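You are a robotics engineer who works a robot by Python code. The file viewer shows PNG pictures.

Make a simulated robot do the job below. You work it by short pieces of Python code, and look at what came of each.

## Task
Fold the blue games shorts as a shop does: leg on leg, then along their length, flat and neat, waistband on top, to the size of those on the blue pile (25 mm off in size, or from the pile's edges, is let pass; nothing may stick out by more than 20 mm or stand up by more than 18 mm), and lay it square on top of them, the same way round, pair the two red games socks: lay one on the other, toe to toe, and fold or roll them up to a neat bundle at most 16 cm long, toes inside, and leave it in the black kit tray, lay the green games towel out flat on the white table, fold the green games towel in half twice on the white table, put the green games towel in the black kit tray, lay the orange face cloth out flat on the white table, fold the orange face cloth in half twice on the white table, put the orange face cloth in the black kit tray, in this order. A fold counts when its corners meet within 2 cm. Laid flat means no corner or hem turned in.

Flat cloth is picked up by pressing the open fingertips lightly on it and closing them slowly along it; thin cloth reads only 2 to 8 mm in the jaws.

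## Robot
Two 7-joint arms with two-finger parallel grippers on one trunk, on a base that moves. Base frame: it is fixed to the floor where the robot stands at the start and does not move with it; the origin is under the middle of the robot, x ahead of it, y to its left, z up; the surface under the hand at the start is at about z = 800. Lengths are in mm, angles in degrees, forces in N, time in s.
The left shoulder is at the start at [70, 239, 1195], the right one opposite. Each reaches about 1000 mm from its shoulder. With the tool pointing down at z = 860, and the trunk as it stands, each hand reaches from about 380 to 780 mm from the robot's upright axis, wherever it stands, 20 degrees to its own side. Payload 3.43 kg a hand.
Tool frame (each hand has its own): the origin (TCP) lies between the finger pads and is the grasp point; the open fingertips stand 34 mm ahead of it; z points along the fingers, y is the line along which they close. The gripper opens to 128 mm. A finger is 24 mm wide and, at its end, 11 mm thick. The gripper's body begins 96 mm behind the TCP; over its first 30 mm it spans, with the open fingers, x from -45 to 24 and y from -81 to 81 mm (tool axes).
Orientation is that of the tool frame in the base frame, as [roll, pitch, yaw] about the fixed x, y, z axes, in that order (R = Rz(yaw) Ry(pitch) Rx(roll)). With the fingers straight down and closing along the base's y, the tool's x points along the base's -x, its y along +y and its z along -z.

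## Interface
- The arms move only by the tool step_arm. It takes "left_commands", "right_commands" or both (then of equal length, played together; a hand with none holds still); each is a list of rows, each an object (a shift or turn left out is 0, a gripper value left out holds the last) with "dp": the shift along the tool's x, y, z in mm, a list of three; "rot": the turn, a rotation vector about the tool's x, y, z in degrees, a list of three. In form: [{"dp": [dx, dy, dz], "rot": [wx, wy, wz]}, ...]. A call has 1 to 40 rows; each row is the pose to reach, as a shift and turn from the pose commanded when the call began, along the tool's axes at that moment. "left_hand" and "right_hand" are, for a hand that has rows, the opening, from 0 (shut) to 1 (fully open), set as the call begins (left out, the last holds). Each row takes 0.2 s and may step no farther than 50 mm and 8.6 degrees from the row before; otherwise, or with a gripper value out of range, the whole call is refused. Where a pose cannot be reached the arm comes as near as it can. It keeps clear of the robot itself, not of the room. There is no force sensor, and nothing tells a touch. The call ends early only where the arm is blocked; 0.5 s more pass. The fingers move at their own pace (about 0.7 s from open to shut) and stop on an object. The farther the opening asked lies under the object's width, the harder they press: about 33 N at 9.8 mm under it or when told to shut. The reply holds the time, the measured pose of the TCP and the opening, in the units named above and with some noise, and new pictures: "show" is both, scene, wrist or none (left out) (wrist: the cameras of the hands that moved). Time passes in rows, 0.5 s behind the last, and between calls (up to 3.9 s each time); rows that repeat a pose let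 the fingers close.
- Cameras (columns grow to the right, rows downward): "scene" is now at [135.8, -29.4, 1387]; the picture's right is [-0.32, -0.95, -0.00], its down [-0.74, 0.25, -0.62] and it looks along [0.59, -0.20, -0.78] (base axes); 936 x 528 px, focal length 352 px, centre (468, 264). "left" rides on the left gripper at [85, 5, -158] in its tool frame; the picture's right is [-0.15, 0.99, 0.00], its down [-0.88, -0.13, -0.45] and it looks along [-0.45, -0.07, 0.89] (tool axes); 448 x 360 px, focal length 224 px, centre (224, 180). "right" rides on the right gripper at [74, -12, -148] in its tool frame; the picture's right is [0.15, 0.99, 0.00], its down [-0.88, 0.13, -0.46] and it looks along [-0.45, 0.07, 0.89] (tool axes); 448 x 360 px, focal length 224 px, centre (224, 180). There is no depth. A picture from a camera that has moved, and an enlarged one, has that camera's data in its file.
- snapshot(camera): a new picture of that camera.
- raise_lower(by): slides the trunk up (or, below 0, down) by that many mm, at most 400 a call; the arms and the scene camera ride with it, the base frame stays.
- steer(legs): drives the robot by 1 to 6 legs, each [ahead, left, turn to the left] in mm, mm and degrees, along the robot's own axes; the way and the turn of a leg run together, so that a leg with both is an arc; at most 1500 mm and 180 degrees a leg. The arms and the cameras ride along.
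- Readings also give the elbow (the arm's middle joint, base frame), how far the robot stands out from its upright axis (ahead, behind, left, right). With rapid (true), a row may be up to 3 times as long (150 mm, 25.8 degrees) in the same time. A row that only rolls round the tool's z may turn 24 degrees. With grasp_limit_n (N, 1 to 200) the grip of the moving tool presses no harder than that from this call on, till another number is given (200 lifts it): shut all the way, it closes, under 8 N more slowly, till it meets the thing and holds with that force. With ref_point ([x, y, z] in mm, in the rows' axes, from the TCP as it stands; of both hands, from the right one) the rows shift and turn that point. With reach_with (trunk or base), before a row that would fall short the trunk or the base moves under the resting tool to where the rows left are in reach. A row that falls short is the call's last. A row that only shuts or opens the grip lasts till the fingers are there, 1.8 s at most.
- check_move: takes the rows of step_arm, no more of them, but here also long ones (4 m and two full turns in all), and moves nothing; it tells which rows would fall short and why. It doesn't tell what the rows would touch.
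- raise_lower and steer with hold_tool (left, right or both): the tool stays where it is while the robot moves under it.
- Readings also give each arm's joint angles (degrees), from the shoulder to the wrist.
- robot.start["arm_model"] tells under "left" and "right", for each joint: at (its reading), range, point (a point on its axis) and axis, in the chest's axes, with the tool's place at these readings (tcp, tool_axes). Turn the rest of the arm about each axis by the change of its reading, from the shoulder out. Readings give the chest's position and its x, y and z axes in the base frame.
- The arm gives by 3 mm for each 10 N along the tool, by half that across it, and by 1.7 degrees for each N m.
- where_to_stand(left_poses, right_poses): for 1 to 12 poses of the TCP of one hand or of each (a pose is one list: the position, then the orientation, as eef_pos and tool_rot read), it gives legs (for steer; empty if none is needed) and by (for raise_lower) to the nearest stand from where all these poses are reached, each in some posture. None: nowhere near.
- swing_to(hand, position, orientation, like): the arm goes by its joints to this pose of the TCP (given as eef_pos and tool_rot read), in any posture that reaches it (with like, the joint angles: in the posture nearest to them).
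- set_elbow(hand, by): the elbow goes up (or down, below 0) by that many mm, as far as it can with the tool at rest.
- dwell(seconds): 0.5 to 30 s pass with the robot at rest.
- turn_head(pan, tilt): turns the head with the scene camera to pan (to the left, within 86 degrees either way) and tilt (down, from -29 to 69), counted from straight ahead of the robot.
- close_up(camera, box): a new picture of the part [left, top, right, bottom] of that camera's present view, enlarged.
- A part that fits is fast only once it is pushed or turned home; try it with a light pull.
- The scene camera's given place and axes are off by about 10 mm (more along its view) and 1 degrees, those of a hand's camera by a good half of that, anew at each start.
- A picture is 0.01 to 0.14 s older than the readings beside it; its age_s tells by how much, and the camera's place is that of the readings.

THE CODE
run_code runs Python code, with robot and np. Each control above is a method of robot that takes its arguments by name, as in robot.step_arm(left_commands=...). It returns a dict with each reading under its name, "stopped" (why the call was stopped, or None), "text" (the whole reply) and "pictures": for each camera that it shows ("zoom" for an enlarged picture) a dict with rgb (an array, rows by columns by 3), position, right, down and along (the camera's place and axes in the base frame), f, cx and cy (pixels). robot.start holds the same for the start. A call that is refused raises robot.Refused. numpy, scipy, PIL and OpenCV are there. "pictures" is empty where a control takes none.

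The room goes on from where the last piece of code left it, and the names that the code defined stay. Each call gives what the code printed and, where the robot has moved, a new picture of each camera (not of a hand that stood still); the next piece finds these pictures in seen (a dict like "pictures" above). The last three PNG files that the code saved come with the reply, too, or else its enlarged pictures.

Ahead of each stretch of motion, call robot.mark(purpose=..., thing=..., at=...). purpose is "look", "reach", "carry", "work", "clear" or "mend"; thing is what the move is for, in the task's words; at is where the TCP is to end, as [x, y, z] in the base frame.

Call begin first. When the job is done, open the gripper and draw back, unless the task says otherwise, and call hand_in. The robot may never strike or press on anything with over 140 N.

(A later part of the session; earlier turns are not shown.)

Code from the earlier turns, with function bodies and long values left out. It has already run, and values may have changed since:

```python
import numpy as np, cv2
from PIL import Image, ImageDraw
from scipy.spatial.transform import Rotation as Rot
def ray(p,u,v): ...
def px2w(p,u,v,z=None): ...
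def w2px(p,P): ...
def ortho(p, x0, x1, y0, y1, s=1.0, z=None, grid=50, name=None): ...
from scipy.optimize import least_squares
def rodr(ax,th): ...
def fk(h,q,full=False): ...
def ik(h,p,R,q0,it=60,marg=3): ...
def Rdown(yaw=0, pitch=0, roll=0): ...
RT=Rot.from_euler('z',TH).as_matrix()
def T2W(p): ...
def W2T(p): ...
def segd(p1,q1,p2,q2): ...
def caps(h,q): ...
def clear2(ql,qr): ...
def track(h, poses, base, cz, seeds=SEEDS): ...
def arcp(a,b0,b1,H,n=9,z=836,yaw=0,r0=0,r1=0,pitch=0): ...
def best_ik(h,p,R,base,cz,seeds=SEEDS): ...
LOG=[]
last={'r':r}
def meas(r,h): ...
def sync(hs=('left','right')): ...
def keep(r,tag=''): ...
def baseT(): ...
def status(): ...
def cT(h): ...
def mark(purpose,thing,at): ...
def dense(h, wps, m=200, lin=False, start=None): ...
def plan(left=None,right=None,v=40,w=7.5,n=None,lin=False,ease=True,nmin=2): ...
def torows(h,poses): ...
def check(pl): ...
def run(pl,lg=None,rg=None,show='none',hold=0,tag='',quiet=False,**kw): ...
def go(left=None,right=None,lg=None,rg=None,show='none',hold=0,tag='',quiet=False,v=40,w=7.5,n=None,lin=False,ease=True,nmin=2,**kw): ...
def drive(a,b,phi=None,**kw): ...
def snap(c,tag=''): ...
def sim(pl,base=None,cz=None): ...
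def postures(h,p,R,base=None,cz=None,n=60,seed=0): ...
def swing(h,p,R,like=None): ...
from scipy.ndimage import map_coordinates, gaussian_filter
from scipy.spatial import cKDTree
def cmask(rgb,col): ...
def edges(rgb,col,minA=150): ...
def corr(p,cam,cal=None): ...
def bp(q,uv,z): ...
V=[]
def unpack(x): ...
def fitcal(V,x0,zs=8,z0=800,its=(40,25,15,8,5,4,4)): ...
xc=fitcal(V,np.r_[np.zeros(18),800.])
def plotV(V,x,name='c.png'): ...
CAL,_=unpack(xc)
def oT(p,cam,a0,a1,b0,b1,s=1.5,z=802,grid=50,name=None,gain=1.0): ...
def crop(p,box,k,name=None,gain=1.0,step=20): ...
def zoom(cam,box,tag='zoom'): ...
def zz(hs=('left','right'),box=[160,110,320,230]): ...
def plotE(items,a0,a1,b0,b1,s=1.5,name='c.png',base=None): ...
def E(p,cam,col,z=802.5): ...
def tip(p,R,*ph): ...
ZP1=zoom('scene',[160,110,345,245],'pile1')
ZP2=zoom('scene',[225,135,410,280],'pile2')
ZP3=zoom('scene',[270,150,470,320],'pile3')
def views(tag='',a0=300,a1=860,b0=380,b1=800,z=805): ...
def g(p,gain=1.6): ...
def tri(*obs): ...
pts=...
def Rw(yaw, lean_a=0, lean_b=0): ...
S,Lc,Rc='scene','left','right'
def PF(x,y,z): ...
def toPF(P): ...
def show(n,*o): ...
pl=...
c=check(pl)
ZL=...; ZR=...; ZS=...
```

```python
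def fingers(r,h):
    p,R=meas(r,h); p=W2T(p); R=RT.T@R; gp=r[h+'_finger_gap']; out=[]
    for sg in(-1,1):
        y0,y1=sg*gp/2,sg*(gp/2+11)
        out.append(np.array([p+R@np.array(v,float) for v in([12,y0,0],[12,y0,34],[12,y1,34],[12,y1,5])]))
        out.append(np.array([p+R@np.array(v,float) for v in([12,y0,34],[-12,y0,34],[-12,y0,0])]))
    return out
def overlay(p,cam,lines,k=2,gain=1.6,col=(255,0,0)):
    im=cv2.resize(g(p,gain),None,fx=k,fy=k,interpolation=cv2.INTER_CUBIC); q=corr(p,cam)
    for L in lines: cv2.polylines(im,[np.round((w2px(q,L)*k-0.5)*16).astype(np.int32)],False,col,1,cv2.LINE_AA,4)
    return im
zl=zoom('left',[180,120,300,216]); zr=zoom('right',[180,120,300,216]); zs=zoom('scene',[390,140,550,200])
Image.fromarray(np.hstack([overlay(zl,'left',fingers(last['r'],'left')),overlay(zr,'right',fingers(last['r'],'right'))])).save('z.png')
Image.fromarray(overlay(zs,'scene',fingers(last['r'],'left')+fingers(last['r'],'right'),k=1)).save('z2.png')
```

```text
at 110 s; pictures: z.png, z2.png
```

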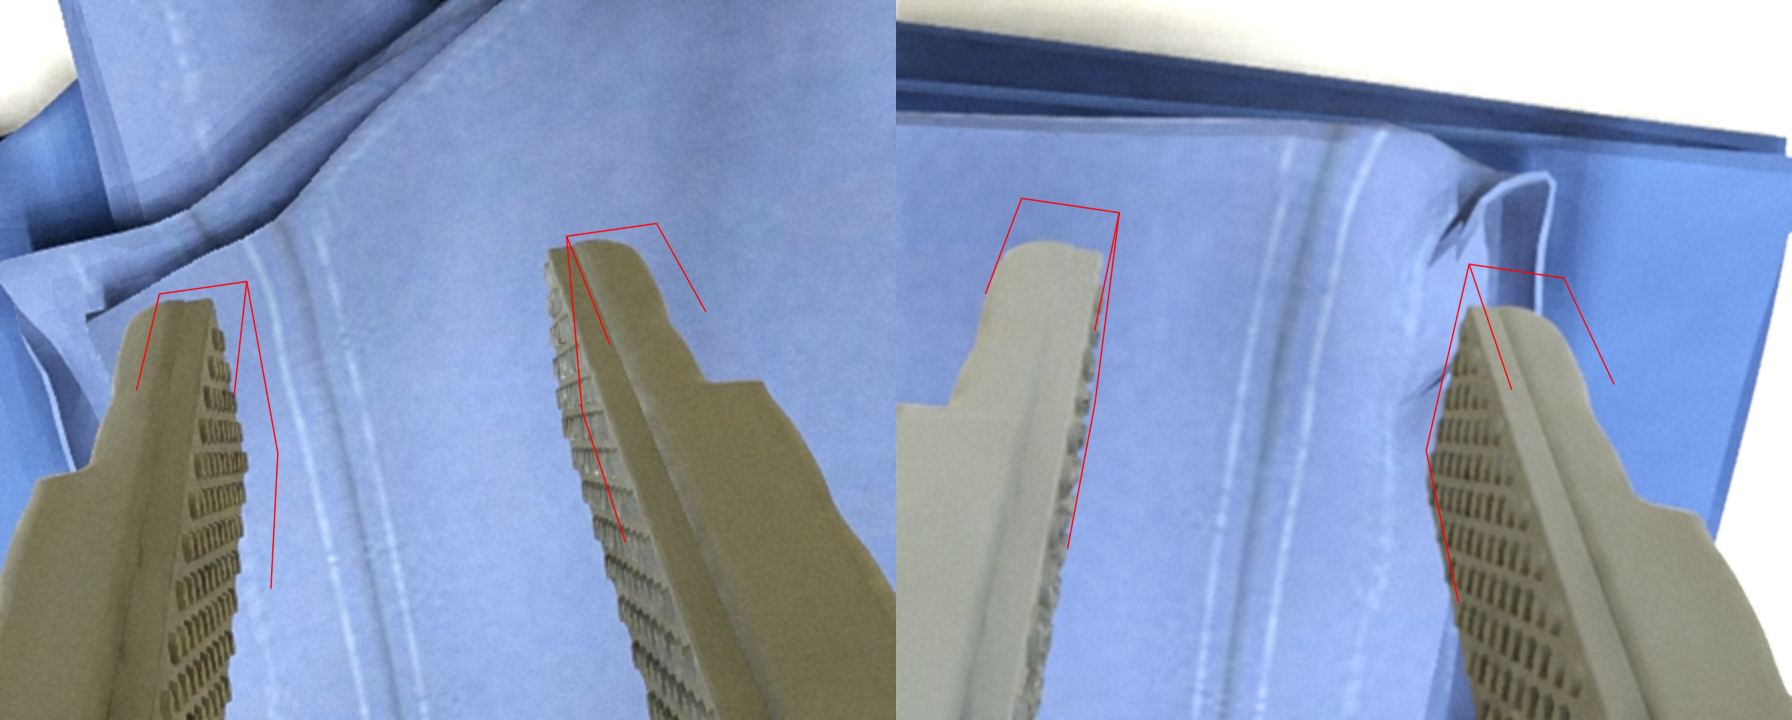

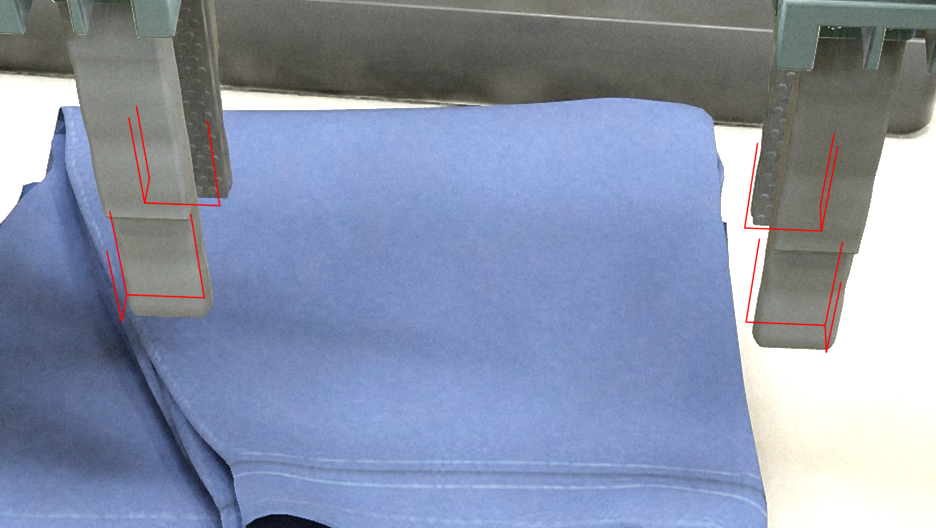

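```python
def edgeobs(p,cam,a0=277):
    q=corr(p,cam); a=p['rgb'].astype(float); H,W=a.shape[:2]; out=[]
    for b in np.arange(-480,1230,15.):
        P=np.array([[a0,b,800],[a0+5,b,800]]); 
        if ((P-q['position'])@q['along']).min()<50: continue
        u=w2px(q,P); t=w2px(q,np.array([a0,b+5,800.]))-u[0]; t/=np.linalg.norm(t); n=np.array([-t[1],t[0]]); n*=np.sign(n@(u[1]-u[0]))
        if not(12<u[0,0]<W-12 and 12<u[0,1]<H-12) or np.linalg.norm(P[0]-q['position'])>900: continue
        ts=np.linspace(10,-10,81); X=u[0]+ts[:,None]*n-0.5
        Vv=np.stack([map_coordinates(a[...,k],[X[:,1],X[:,0]],order=1) for k in range(3)],-1); w=Vv[:8].mean(0)
        if w.min()<140 or w.max()-w.min()>30: continue
        j=np.where(Vv[:,2]<w[2]*0.74)[0]
        if len(j)==0 or j[0]<12 or j[0]>68: continue
        o=Vv[j[0]+6:j[0]+12].mean(0)
        if not(o[0]>o[2]*1.25 and o[1]>o[2]*1.15): continue
        v=Vv[:,2]-(w[2]+o[2])/2; j=np.where((v[:-1]>0)&(v[1:]<=0))[0]
        if len(j): j=j[0]; out.append(u[0]+n*(ts[j]-0.25*v[j]/(v[j]-v[j+1])))
    return np.array(out).reshape(-1,2)
EO=[]
for L in LOG+[dict(cam=c,p=seen[c],r=1) for c in('left','right')]:
    if L['r'] is None: continue
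    e=edgeobs(L['p'],L['cam'])
    if len(e)>=6:
        key=(L['cam'],tuple(np.round(L['p']['position']/25)),tuple(np.round(L['p']['along']*10)))
        if key not in [x[3] for x in EO]: EO.append((L['cam'],L['p'],e[::max(1,len(e)//12)],key))
print({c:sum(1 for x in EO if x[0]==c) for c in CAL})
def tp(h,v): p,R=meas(last['r'],h); return W2T(p+R@np.array(v,float))
gl,gr=last['r']['left_finger_gap']/2,last['r']['right_finger_gap']/2
KN=[(zl,'left',(211/2,299/2),tp('left',[10.5,-gl,33.3])),(zl,'left',(551/2,248/2),tp('left',[10.5,gl,33.3])),
    (zr,'right',(206/2,251/2),tp('right',[10.5,-gr,33.3])),(zr,'right',(570/2,306/2),tp('right',[10.5,gr,33.3])),
    (zs,'scene',(172,317),tp('left',[0,-gl-9.5,33])),(zs,'scene',(794,348.5),tp('right',[0,gr+9.5,33]))]
TIE=[[(ZP1,'scene',(181,357)),(ZP2,'scene',(220,371)),(ZP3,'scene',(246,355)),(ZS,'scene',(326,394)),(ZL,'left',(72,170))],
     [(ZP2,'scene',(162,216)),(ZP3,'scene',(179,209)),(ZL,'left',(114.5,27))],
     [(ZS,'scene',(652,401)),(ZR,'right',(370,109))]]
def fit2(x0,V,EO,KN,TIE):
    x=x0.copy()
    for gate in (6,4,4):
        cal,z=unpack(x); PP=[bp(corr(p,c,cal),e,z)[:,:2] for c,p,e in V]; pairs=[]
        for j in range(len(V)):
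            tr=cKDTree(PP[j]); _,nb=tr.query(PP[j],k=7); D=PP[j][nb]-PP[j][nb].mean(1,keepdims=True)
            N=np.linalg.eigh(np.einsum('nki,nkj->nij',D,D))[1][:,:,0]
            for i in range(len(V)):
                if i==j: continue
                ii=np.arange(0,len(PP[i]),8); d,jj=tr.query(PP[i][ii]); k=d<gate
                if k.sum()>5: pairs.append((i,j,ii[k],jj[k],N[jj[k]]))
        def res(x,parts=False):
            cal,z=unpack(x); PP=[bp(corr(p,c,cal),e,z)[:,:2] for c,p,e in V]
            r1=np.concatenate([((PP[i][ii]-PP[j][jj])*N).sum(1) for i,j,ii,jj,N in pairs])
            r2=[]
            for c,p,e,_ in EO: P=bp(corr(p,c,cal),e,800.); r2.append(P[:,0]-x[19]-x[20]*P[:,1]/1000)
            r2=np.concatenate(r2); r3=[]
            for p,c,uv,X in KN:
                q=corr(p,c,cal); r3.append((w2px(q,X)-uv)*((X-q['position'])@q['along'])/q['f'])
            r3=np.concatenate(r3); r4=[]
            for T in TIE:
                A=np.zeros((3,3)); b=np.zeros(3); LL=[]
                for p,c,uv in T:
                    q=corr(p,c,cal); d=ray(q,*uv); d/=np.linalg.norm(d); M=np.eye(3)-np.outer(d,d); A+=M; b+=M@q['position']; LL.append((M,q['position']))
                X=np.linalg.solve(A,b); r4+=[M@(X-o) for M,o in LL]
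            r4=np.concatenate(r4)
            if parts: return r1,r2,r3,r4
            return np.concatenate([r1/5,r2/3,r3/0.8,r4/1.2,x[:18]/np.array([7,7,10,.7,.7,.7]+[4,4,5,.45,.45,.45]*2),[(z-802)/0.7]])
        x=least_squares(res,x,loss='soft_l1').x
    print([round(float(np.sqrt(np.mean(r**2))),2) for r in res(x,True)],res(x,True)[2]); print(np.round(x[:18].reshape(3,6),2).tolist(),x[18:]); return x
xc2=fit2(np.r_[xc,277,0],V,EO,KN,TIE)
```

```text
{'scene': 13, 'left': 20, 'right': 10}
[0.77, 0.67, 1.35, 0.34] [ 2.3  1.5 -0.1  2.2 -0.5 -0.1 -1.9 -0.6 -0.6 -1.1  0.7 -1.9]
[[-0.68, -0.4, 15.98, -0.36, -0.15, -0.38], [-1.21, 1.21, 3.55, 0.38, 0.32, 0.33], [1.92, -5.84, 1.5, -0.08, -0.45, -0.23]] [802. 281.  -6.]
at 110 s; pictures: none, as the robot has not moved
```

```python
CAL,_=unpack(xc2)
for k,v in pts.items():
    show(k,*[(p,'scene',uv) for p,uv in zip((ZP1,ZP2,ZP3),v) if uv])
ZS=zoom('scene',[410,195,530,245]); ZL=zoom('left',[160,125,260,265]); ZR=zoom('right',[220,125,290,265])
a=crop(ZL,(0,0,448,360),2,gain=1.8,step=40); b=crop(ZR,(0,0,448,360),2,gain=1.9,step=40)
Image.fromarray(np.hstack([a,b])).save('z.png')
crop(ZS,(0,100,936,480),2,'z2.png',1.9,40);
```

```text
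waistL [ -2.7 190.7] z 823.5 res 0.6
waistL_low [ -4.7 180.3] z 814.5 res 0.3
hem1 [ 65. 290.] z 820.8 res 0.5
hem2 [ 79.4 312.2] z 814.8 res 0.2
waistR [-1.9  1.6] z 821.2 res 0.5
bottomR [-4.5  0.3] z 801.4 res 0.7
farL [259.4 274.6] z 829.4 res 0.2
farR [260.    6.8] z 831.1 res 0.0
farRlow [258.7  -5.8] z 813.2 res 0.1
bandL [ 37.8 194.1] z 823.5 res 1.9
at 110 s; pictures: z.png, z2.png
```

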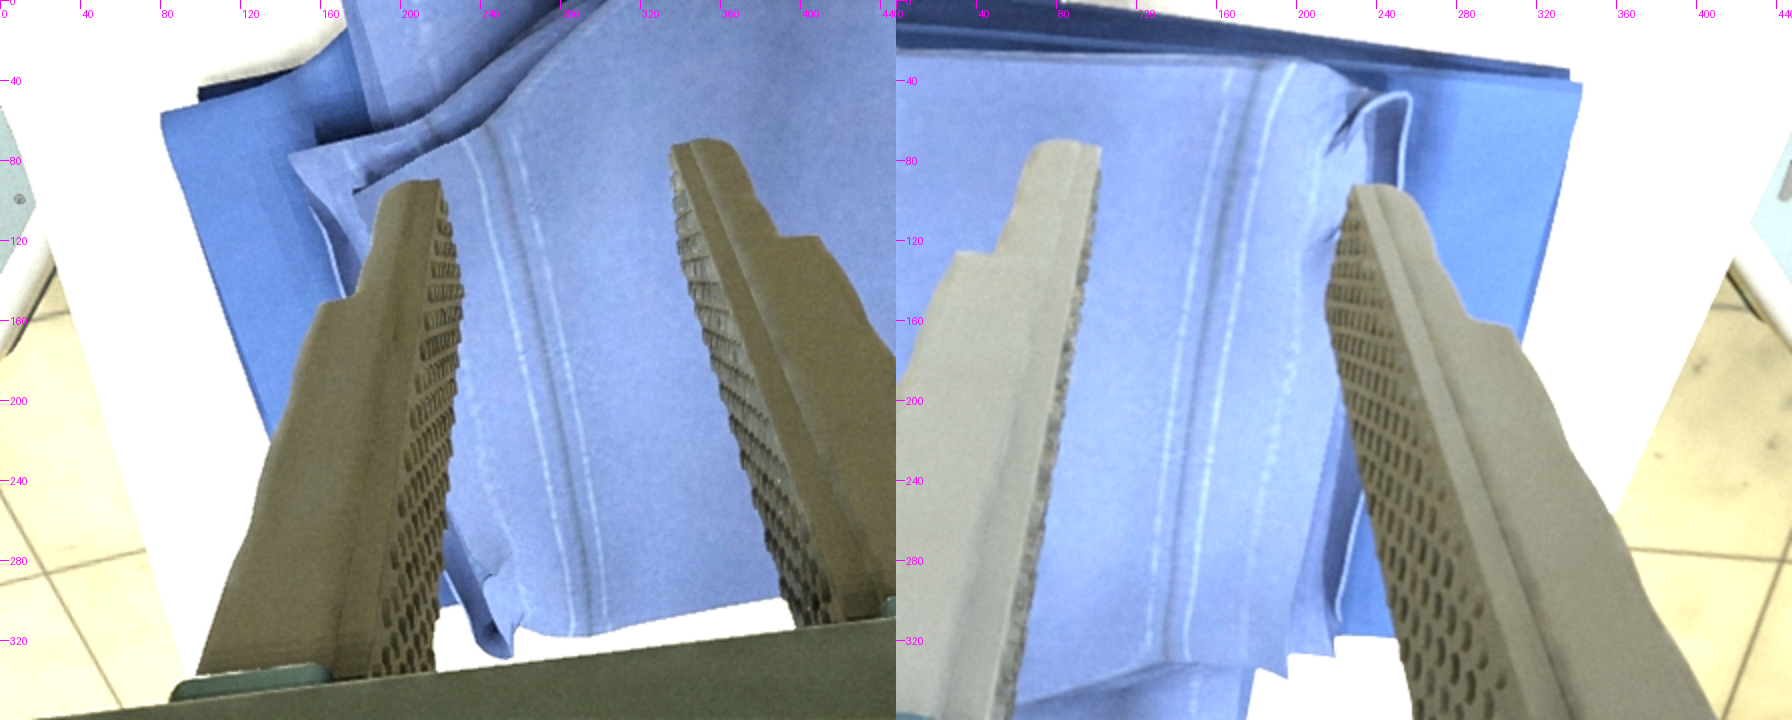

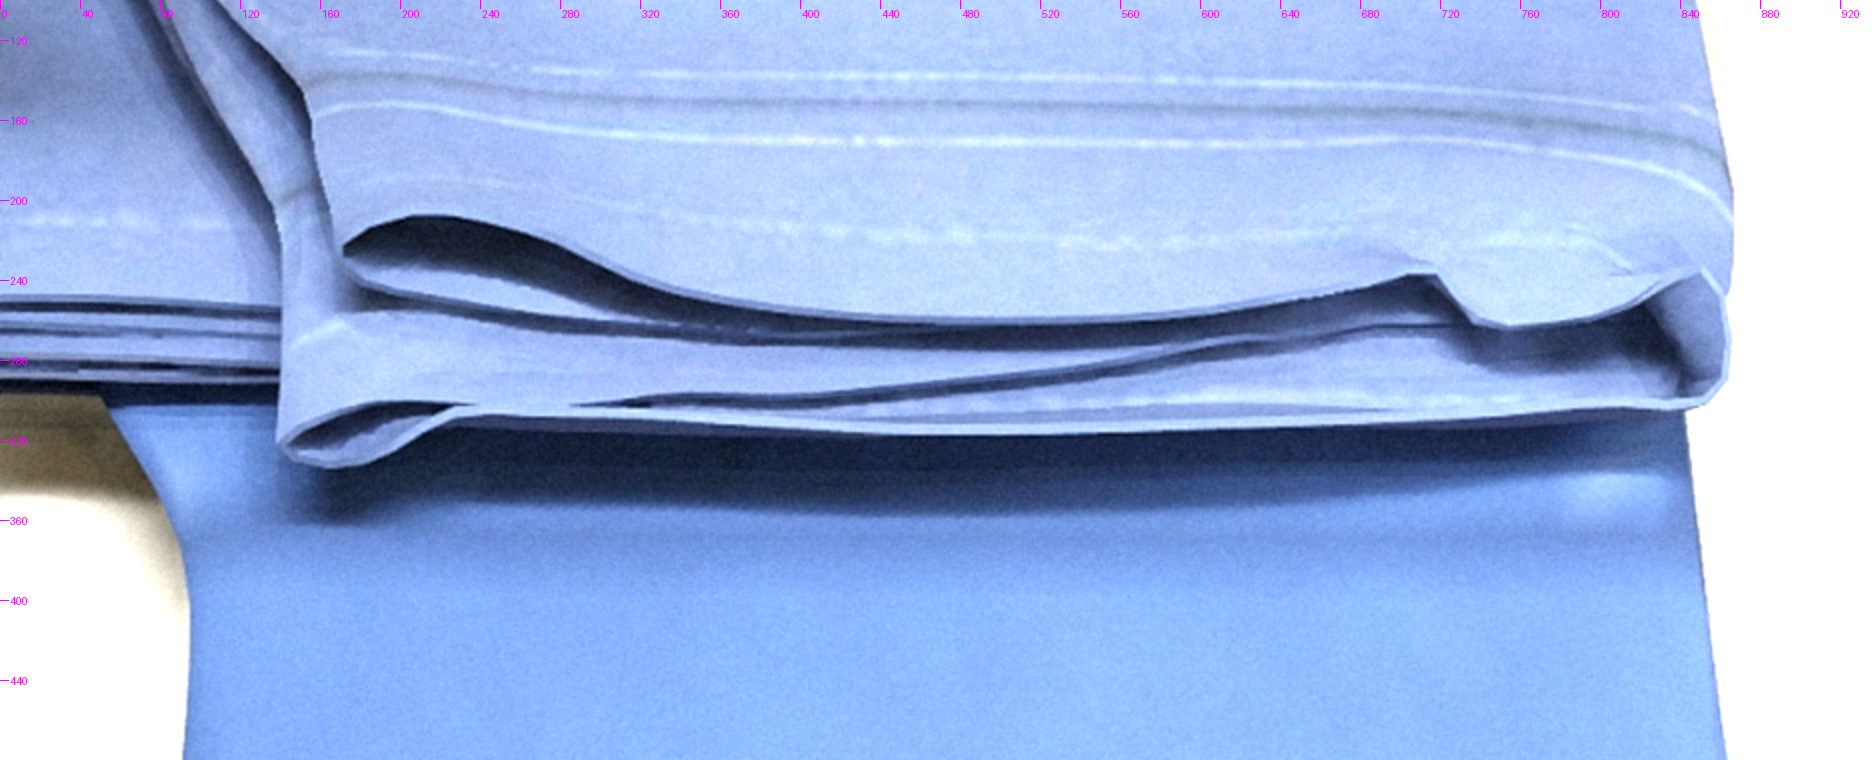

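```python
show('lower ply L corner',(ZS,S,(139,321)),(ZL,Lc,(144,78)),(ZR,Rc,(219,328)))
show('upper ply L corner',(ZS,S,(171,224)),(ZL,Lc,(176,95)),(ZR,Rc,(195,339)))
show('R low',(ZS,S,(853,301)),(ZR,Rc,(257,48)))
show('R top',(ZS,S,(850,234)),(ZL,Lc,(256,320)),(ZR,Rc,(233,54)))
show('notch',(ZS,S,(712,236)),(ZL,Lc,(243,288)))
def curve_match(p1,c1,uv1s,p2,c2,poly):
    poly=np.array(poly,float); t=np.linspace(0,len(poly)-1,300); D=np.stack([np.interp(t,range(len(poly)),poly[:,i]) for i in(0,1)],-1)
    for uv in uv1s:
        best=min((tri((p1,c1,uv),(p2,c2,tuple(d))) for d in D),key=lambda x:x[1]); print(uv,toPF(best[0]),'z %.1f'%best[0][2],'res %.1f'%best[1])
curve_match(ZR,Rc,[(255,60),(253,90),(233,250),(226,280),(221,308)],ZS,S,[(170,333),(200,320),(228,305),(300,305),(400,313),(500,315),(650,308),(840,303),(853,301)])
print('hem edge ray at z 835/840', [toPF(bp(corr(ZS,S),[100,289],z)) for z in(832,836,840)], 'top hem',[toPF(bp(corr(ZS,S),[100,249],z)) for z in(836,840,845)])
```

```text
lower ply L corner [ 34.  180.5] z 847.7 res 1.0
upper ply L corner [ 50.5 173.3] z 865.3 res 2.0
R low [44.2  1. ] z 846.0 res 0.0
R top [57.1  3.7] z 852.4 res 3.4
notch [55.2 37.7] z 856.2 res 1.2
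(255, 60) [43.9  7.5] z 845.2 res 0.2
(253, 90) [42.2 22.1] z 846.8 res 0.2
(233, 250) [ 36.4 119. ] z 849.6 res 0.0
(226, 280) [ 37.1 139.7] z 851.1 res 0.1
(221, 308) [ 35.5 166.3] z 845.6 res 0.0
hem edge ray at z 835/840 [array([ 57.5, 193. ]), array([ 54.2, 192.3]), array([ 50.8, 191.6])] top hem [array([ 67.6, 193.4]), array([ 64.1, 192.7]), array([ 59.9, 191.8])]
at 110 s; pictures: none, as the robot has not moved
```

```python
def lowtip(x,y,z,lean,yaw,gap=40,*ph):
    R=Rw(yaw,0); R=Rot.from_euler('z',6,degrees=True).as_matrix()@Rw(yaw,lean)
    u=np.array([np.cos(np.radians(lean)),np.sin(np.radians(lean))])
    return tip(PF(x+gap/2*u[0],y,z+gap/2*u[1]),R,*ph)
def RP(yaw,lean): return Rot.from_euler('z',6,degrees=True).as_matrix()@Rw(yaw,lean)
pl=plan(left=[lowtip(20,165,895,45,-90,40,0.6),lowtip(16,155,841,72,-90,40,1)],right=[lowtip(22,18,895,45,90,40,0.6),lowtip(22,22,841,72,90,40,1)],v=40,w=7.5)
print(len(pl['left'])); sim(pl); c=check(pl)
if 'short' not in c['text']:
    mark('mend','blue games shorts',pl['left'][-1][0])
    r=run(pl,lg=40,rg=40,show='both',tag='s0')
    ZL=zoom('left',[150,80,330,230]); ZR=zoom('right',[140,80,320,230])
    Image.fromarray(np.hstack([crop(ZL,(0,0,448,360),2,gain=2,step=40),crop(ZR,(0,0,448,360),2,gain=2,step=40)])).save('z.png')
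```

```text
12
left ik err 0.4 q end [  69.   18. -120.  127.  -13. -112.   24.]
right ik err 0.3 q end [  72.   21. -125.  129.  -12. -111.   29.]
clear [ 29.5 113.6]
every row is in reach
left T [321.7 940.7 870.7] err [-1.  -0.4  0.2] rot err 0.2 gap 39.7 q [  75.   14. -128.  128.   -7. -115.   33.] elbow [ 229.2 1196.9 1081. ]
right T [341.5 809.3 871.5] err [-1.1 -0.2  1. ] rot err 0.3 gap 39.4 q [  70.   20. -122.  129.  -14. -113.   26.] elbow [ 283.6  514.7 1055. ]
t 113.4 base [-204.3  830.8    6.3] chest z 1208.9 stopped None
at 113 s; pictures: scene, right, left, z.png
```

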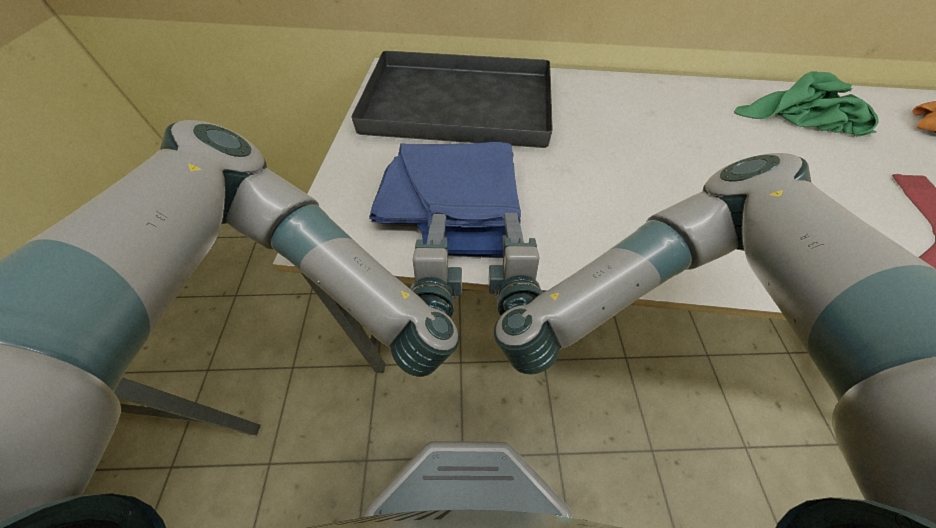

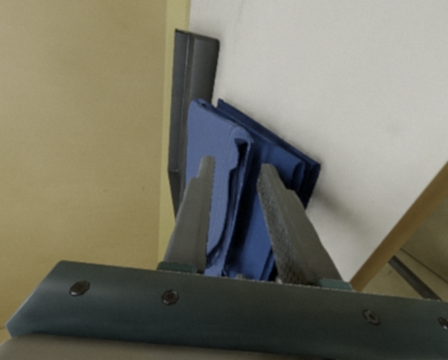

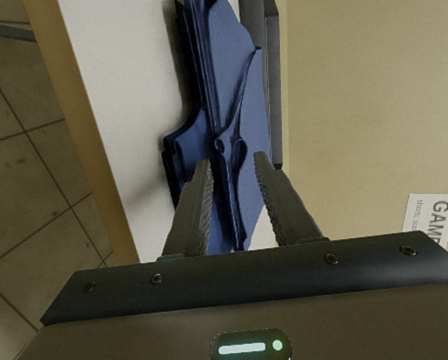

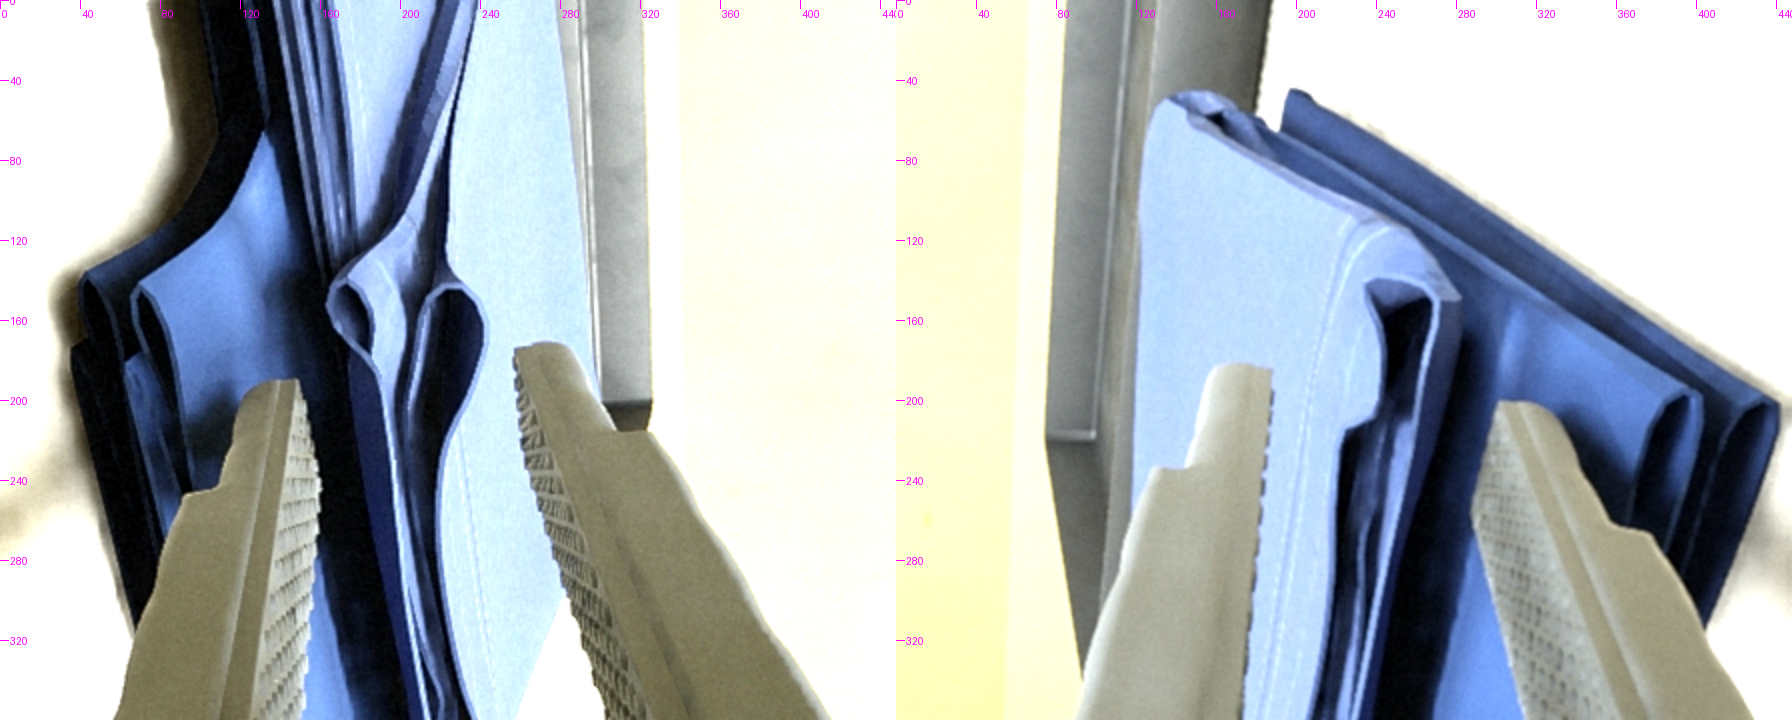

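```python
pl=plan(left=[lowtip(50,155,840.5,71,-90,40,0.6),lowtip(56,155,858,69,-90,40,1)],right=[lowtip(55,22,840,71,90,40,0.6),lowtip(61,22,858,69,90,40,1)],n=6,lin=True,ease=False)
c=check(pl)
if 'short' not in c['text']:
    mark('mend','blue games shorts',pl['left'][-1][0])
    r=run(pl,show='both',tag='s1')
    ZL=zoom('left',[150,80,330,230]); ZR=zoom('right',[140,80,320,230])
    Image.fromarray(np.hstack([crop(ZL,(0,0,448,360),2,gain=2.6,step=40),crop(ZR,(0,0,448,360),2,gain=2.6,step=40)])).save('z.png')
```

```text
every row is in reach
left T [364.3 945.2 888.7] err [ 0.2 -0.2 -0.2] rot err 0.2 gap 39.7 q [  77.   18. -121.  126.   -3. -106.   28.] elbow [ 224.6 1224.3 1099. ]
right T [383.6 813.7 888.3] err [ 0.7 -0.  -0.6] rot err 0.3 gap 40.0 q [  72.   24. -115.  127.   -8. -104.   21.] elbow [ 283.9  491.8 1071. ]
t 115.8 base [-204.3  830.8    6.3] chest z 1209.7 stopped None
at 116 s; pictures: scene, right, left, z.png
```

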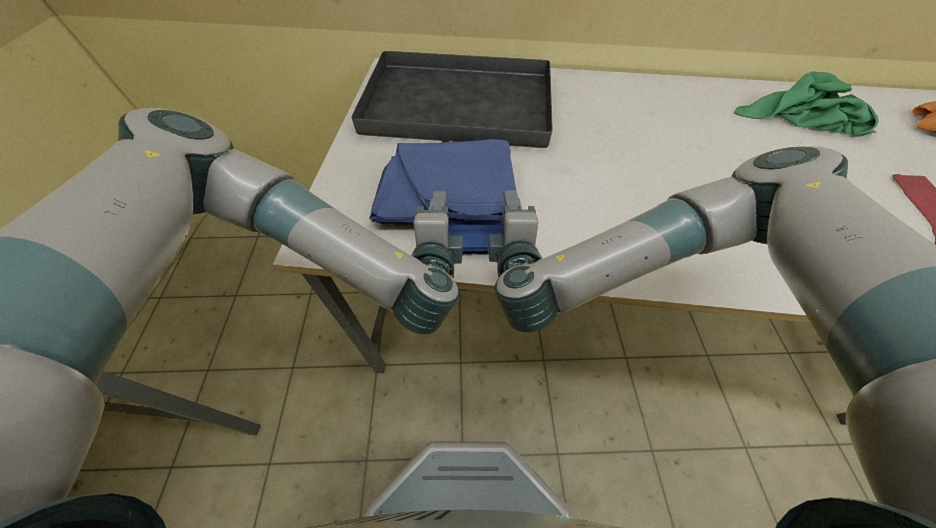

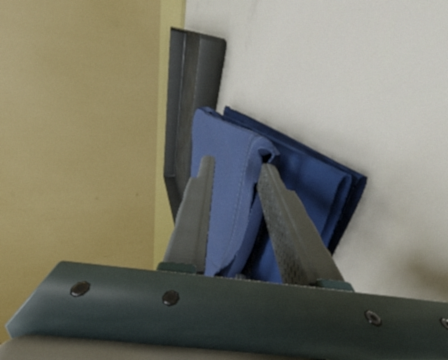

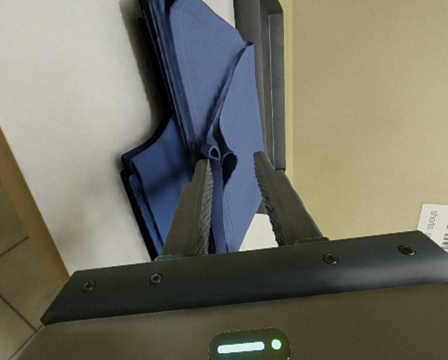

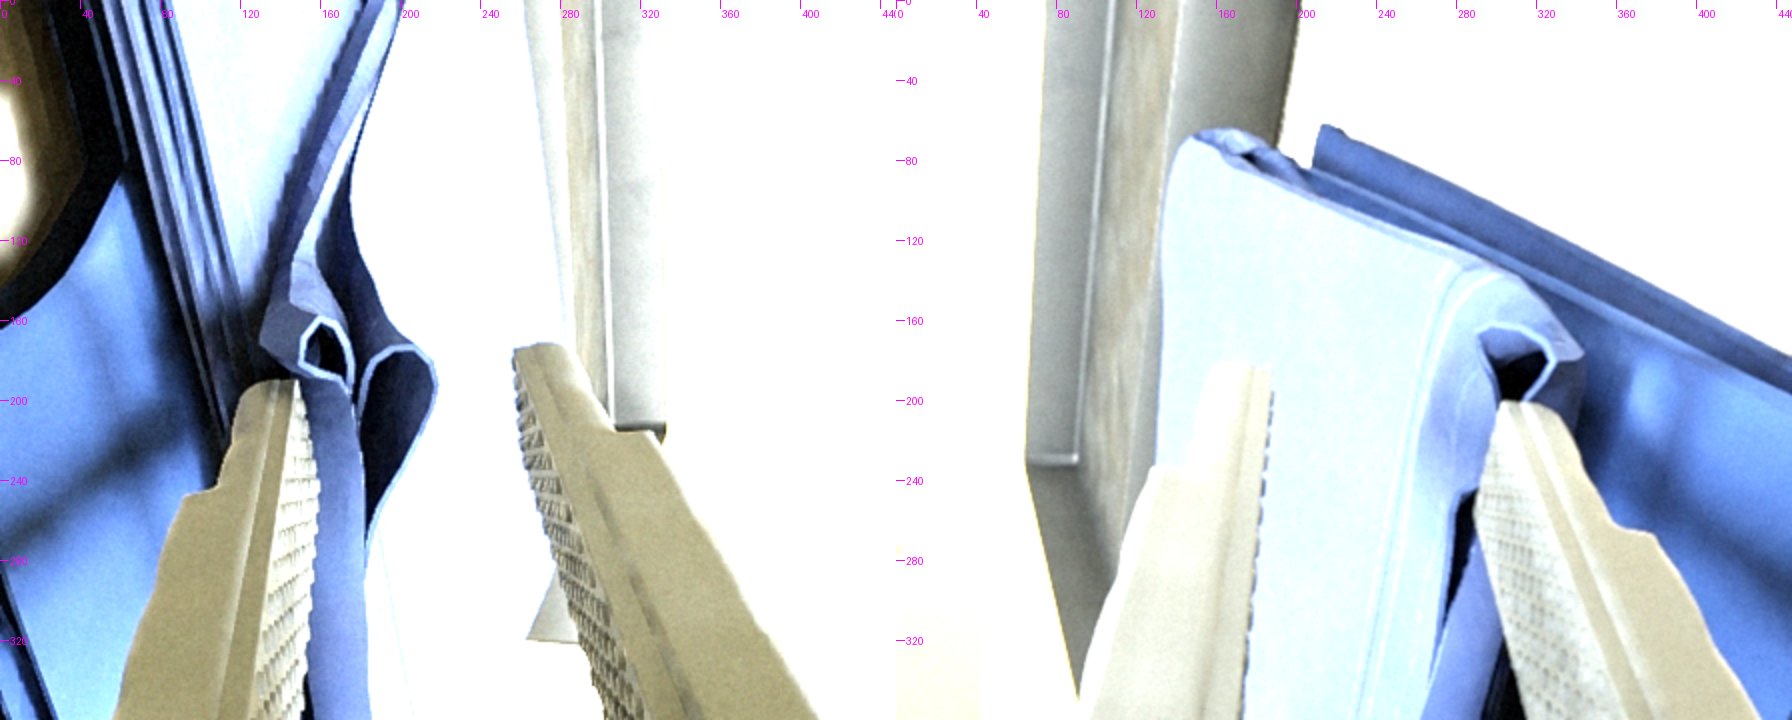

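```python
pl=plan(left=[lowtip(40,155,853,55,-90,56,0.22),lowtip(39,154,852,0,-90,56,0.88),lowtip(41,154,849,-7,-90,56,1)],right=[lowtip(44,22,853,55,90,56,0.22),lowtip(44,26,852,0,90,56,0.88),lowtip(46,26,849,-7,90,56,1)],v=40,w=8.2)
print(len(pl['left'])); c=check(pl)
if 'short' not in c['text']:
    mark('mend','blue games shorts',pl['left'][-1][0])
    r=run(pl,lg=56,rg=56,show='both',tag='s2')
    ZL=zoom('left',[150,80,330,230]); ZR=zoom('right',[140,80,320,230])
    Image.fromarray(np.hstack([crop(ZL,(0,0,448,360),2,gain=2.,step=40),crop(ZR,(0,0,448,360),2,gain=2.,step=40)])).save('z.png')
    Image.fromarray(g(zoom('scene',[370,130,560,270]),1.8)).save('z2.png')
```

```text
13
every row is in reach
left T [405.5 948.3 880. ] err [ 0.1 -0.4  0.7] rot err 0.2 gap 55.9 q [ 84.  19. -95.  85.  91. -85. -24.] elbow [ 237.6 1224.8 1165. ]
right T [424.  821.6 880.3] err [ 0.2 -0.4  1. ] rot err 0.1 gap 55.9 q [ 81.  21. -90.  86.  88. -89. -25.] elbow [ 307.8  516.7 1144. ]
t 118.9 base [-204.3  830.8    6.3] chest z 1209.9 stopped None
at 119 s; pictures: scene, right, left, z.png, z2.png
```

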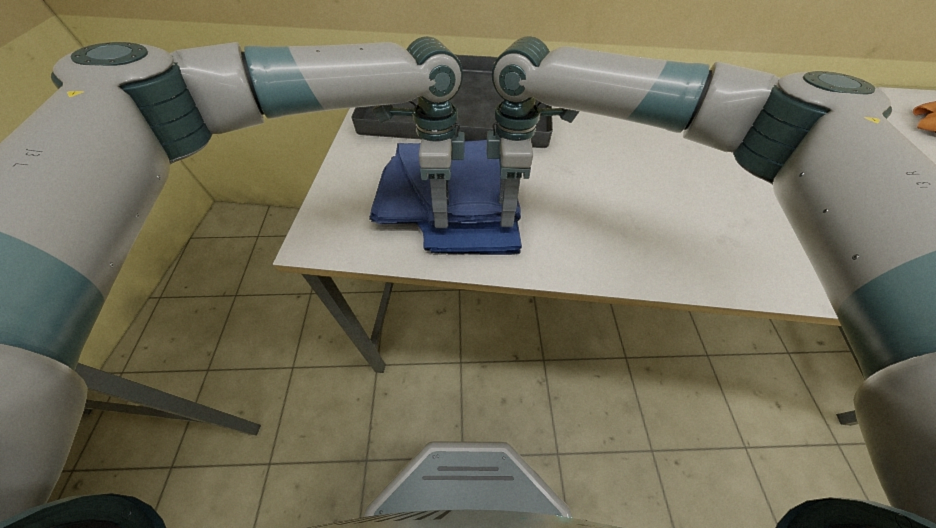

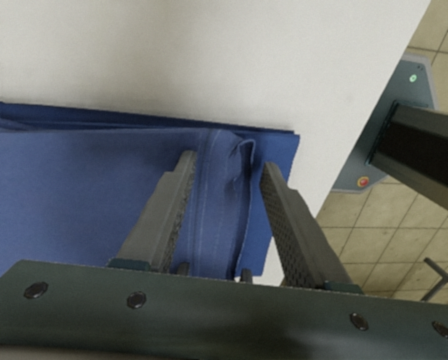

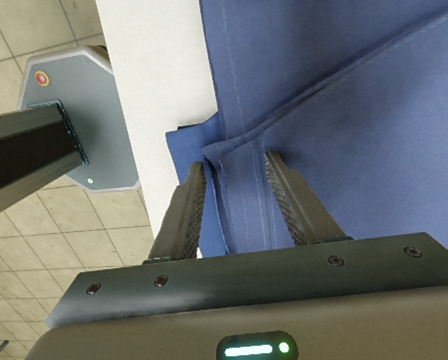

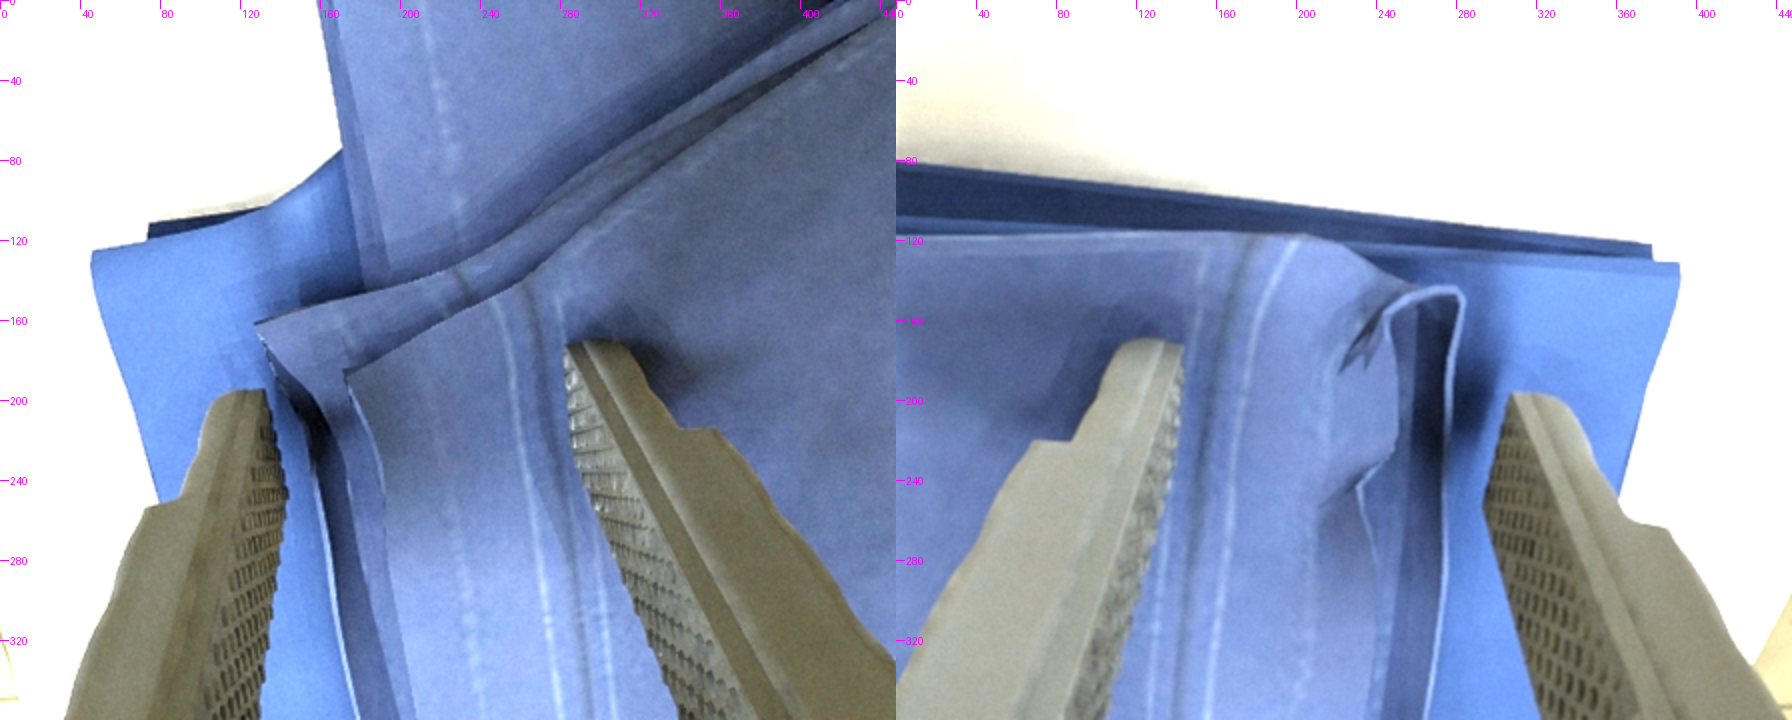

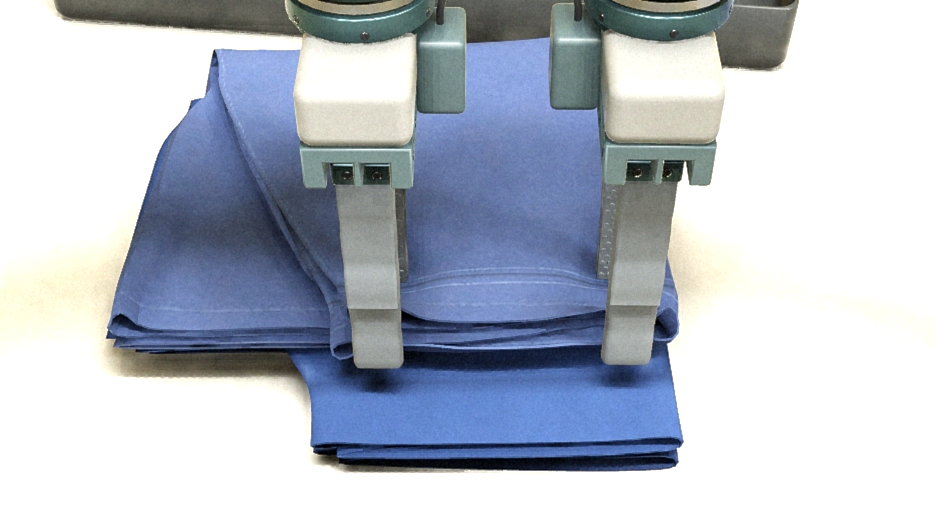

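```python
def zlr(gain=2.,bl=[150,80,330,230],br=[140,80,320,230]):
    global ZL,ZR
    ZL=zoom('left',bl); ZR=zoom('right',br)
    Image.fromarray(np.hstack([crop(ZL,(0,0,448,360),2,gain=gain,step=40),crop(ZR,(0,0,448,360),2,gain=gain,step=40)])).save('z.png')
mark('mend','blue games shorts',PF(80,90,874))
r=go(left=[lowtip(41,154,841,-4.5,-90,56)],right=[lowtip(46,26,841,-4.5,90,56)],n=1)
r=go(left=[lowtip(59,154,841.5,-6,-90,38)],right=[lowtip(64,26,841.5,-6,90,38)],n=1,lg=38,rg=38,show='both',tag='s3')
zlr()
```

```text
left T [404.2 948.2 876.2] err [ 0.1 -0.5  3.5] rot err 0.5 gap 55.6 q [ 85.  19. -97.  88.  89. -83. -22.] elbow [ 236.9 1228.8 1168. ]
right T [422.7 821.7 876.8] err [ 0.3 -0.1  4.1] rot err 0.5 gap 55.6 q [ 81.  22. -91.  88.  86. -87. -23.] elbow [ 307.1  511.  1146. ]
t 119.7 base [-204.3  830.8    6.3] chest z 1209.7 stopped None
left T [415.3 949.2 876.3] err [ 1.4 -0.4  3. ] rot err 0.7 gap 36.7 q [ 84.  19. -96.  84.  90. -83. -24.] elbow [ 238.9 1224.3 1166. ]
right T [433.4 822.8 876.7] err [ 1.1 -0.1  3.4] rot err 0.9 gap 37.8 q [ 81.  21. -91.  85.  87. -87. -26.] elbow [ 308.7  517.1 1146. ]
t 120.8 base [-204.1  830.8    6.3] chest z 1209.4 stopped None
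at 121 s; pictures: scene, right, left, z.png
```

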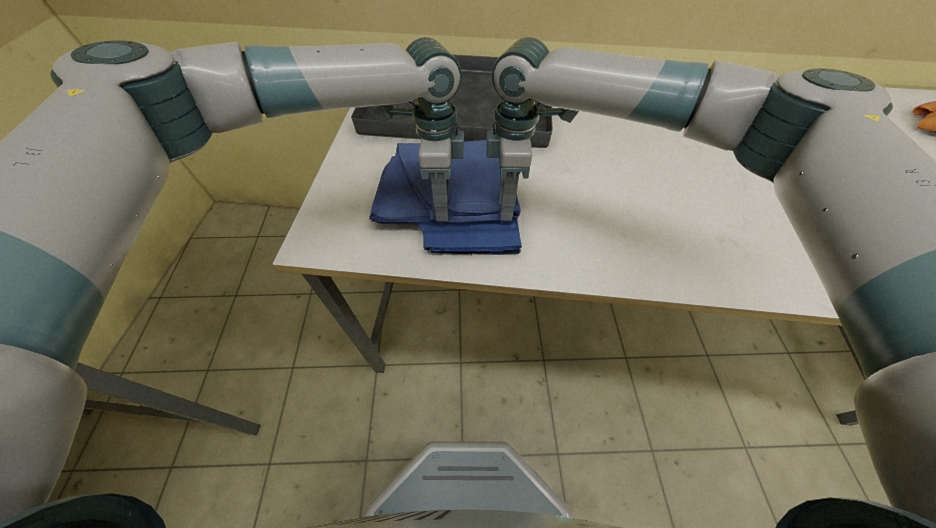

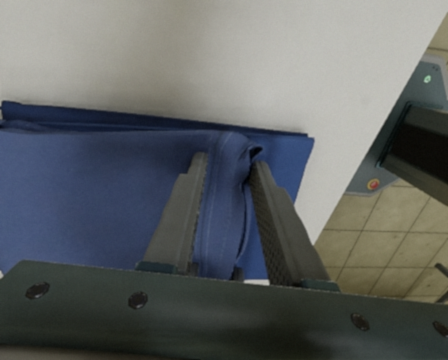

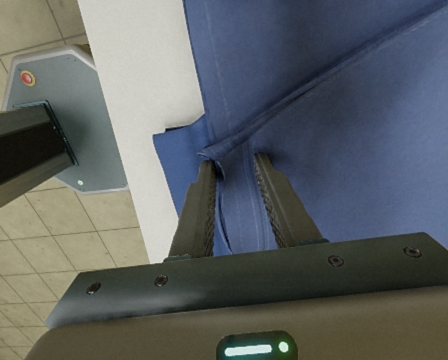

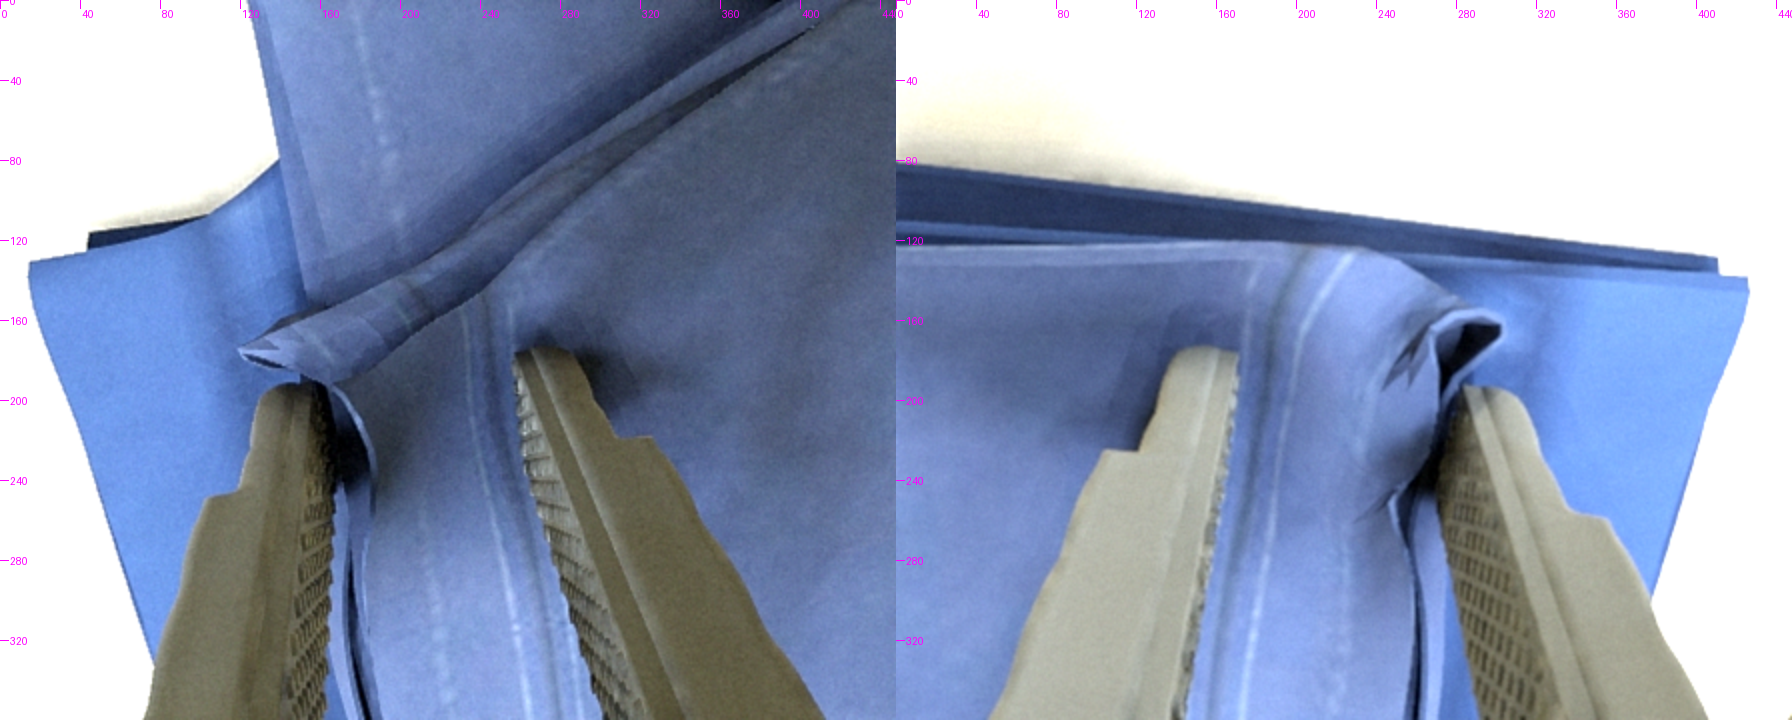

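```python
r=go(left=[lowtip(76,154,841.5,-6,-90,21)],right=[lowtip(81,26,841.5,-6,90,21)],n=1,lg=21,rg=21,quiet=True)
r=go(left=[lowtip(89,154,842,-6,-90,7)],right=[lowtip(94,26,842,-6,90,7)],n=1,hold=3,lg=0,rg=0,show='both',tag='s4')
zlr()
Image.fromarray(g(zoom('scene',[370,130,560,270]),1.8)).save('z2.png')
```

```text
left T [427.8 950.3 877.5] err [-0.7 -0.9  2.1] rot err 0.3 gap 7.3 q [ 84.  18. -96.  81.  91. -84. -27.] elbow [ 241.3 1216.6 1165.1]
right T [447.1 824.5 877.7] err [0.3 0.1 2.3] rot err 0.4 gap 3.8 q [ 81.  20. -90.  81.  88. -88. -29.] elbow [ 310.6  527.7 1146. ]
t 122.7 base [-204.3  830.8    6.3] chest z 1209.4 stopped None
at 123 s; pictures: scene, right, left, z.png, z2.png
```

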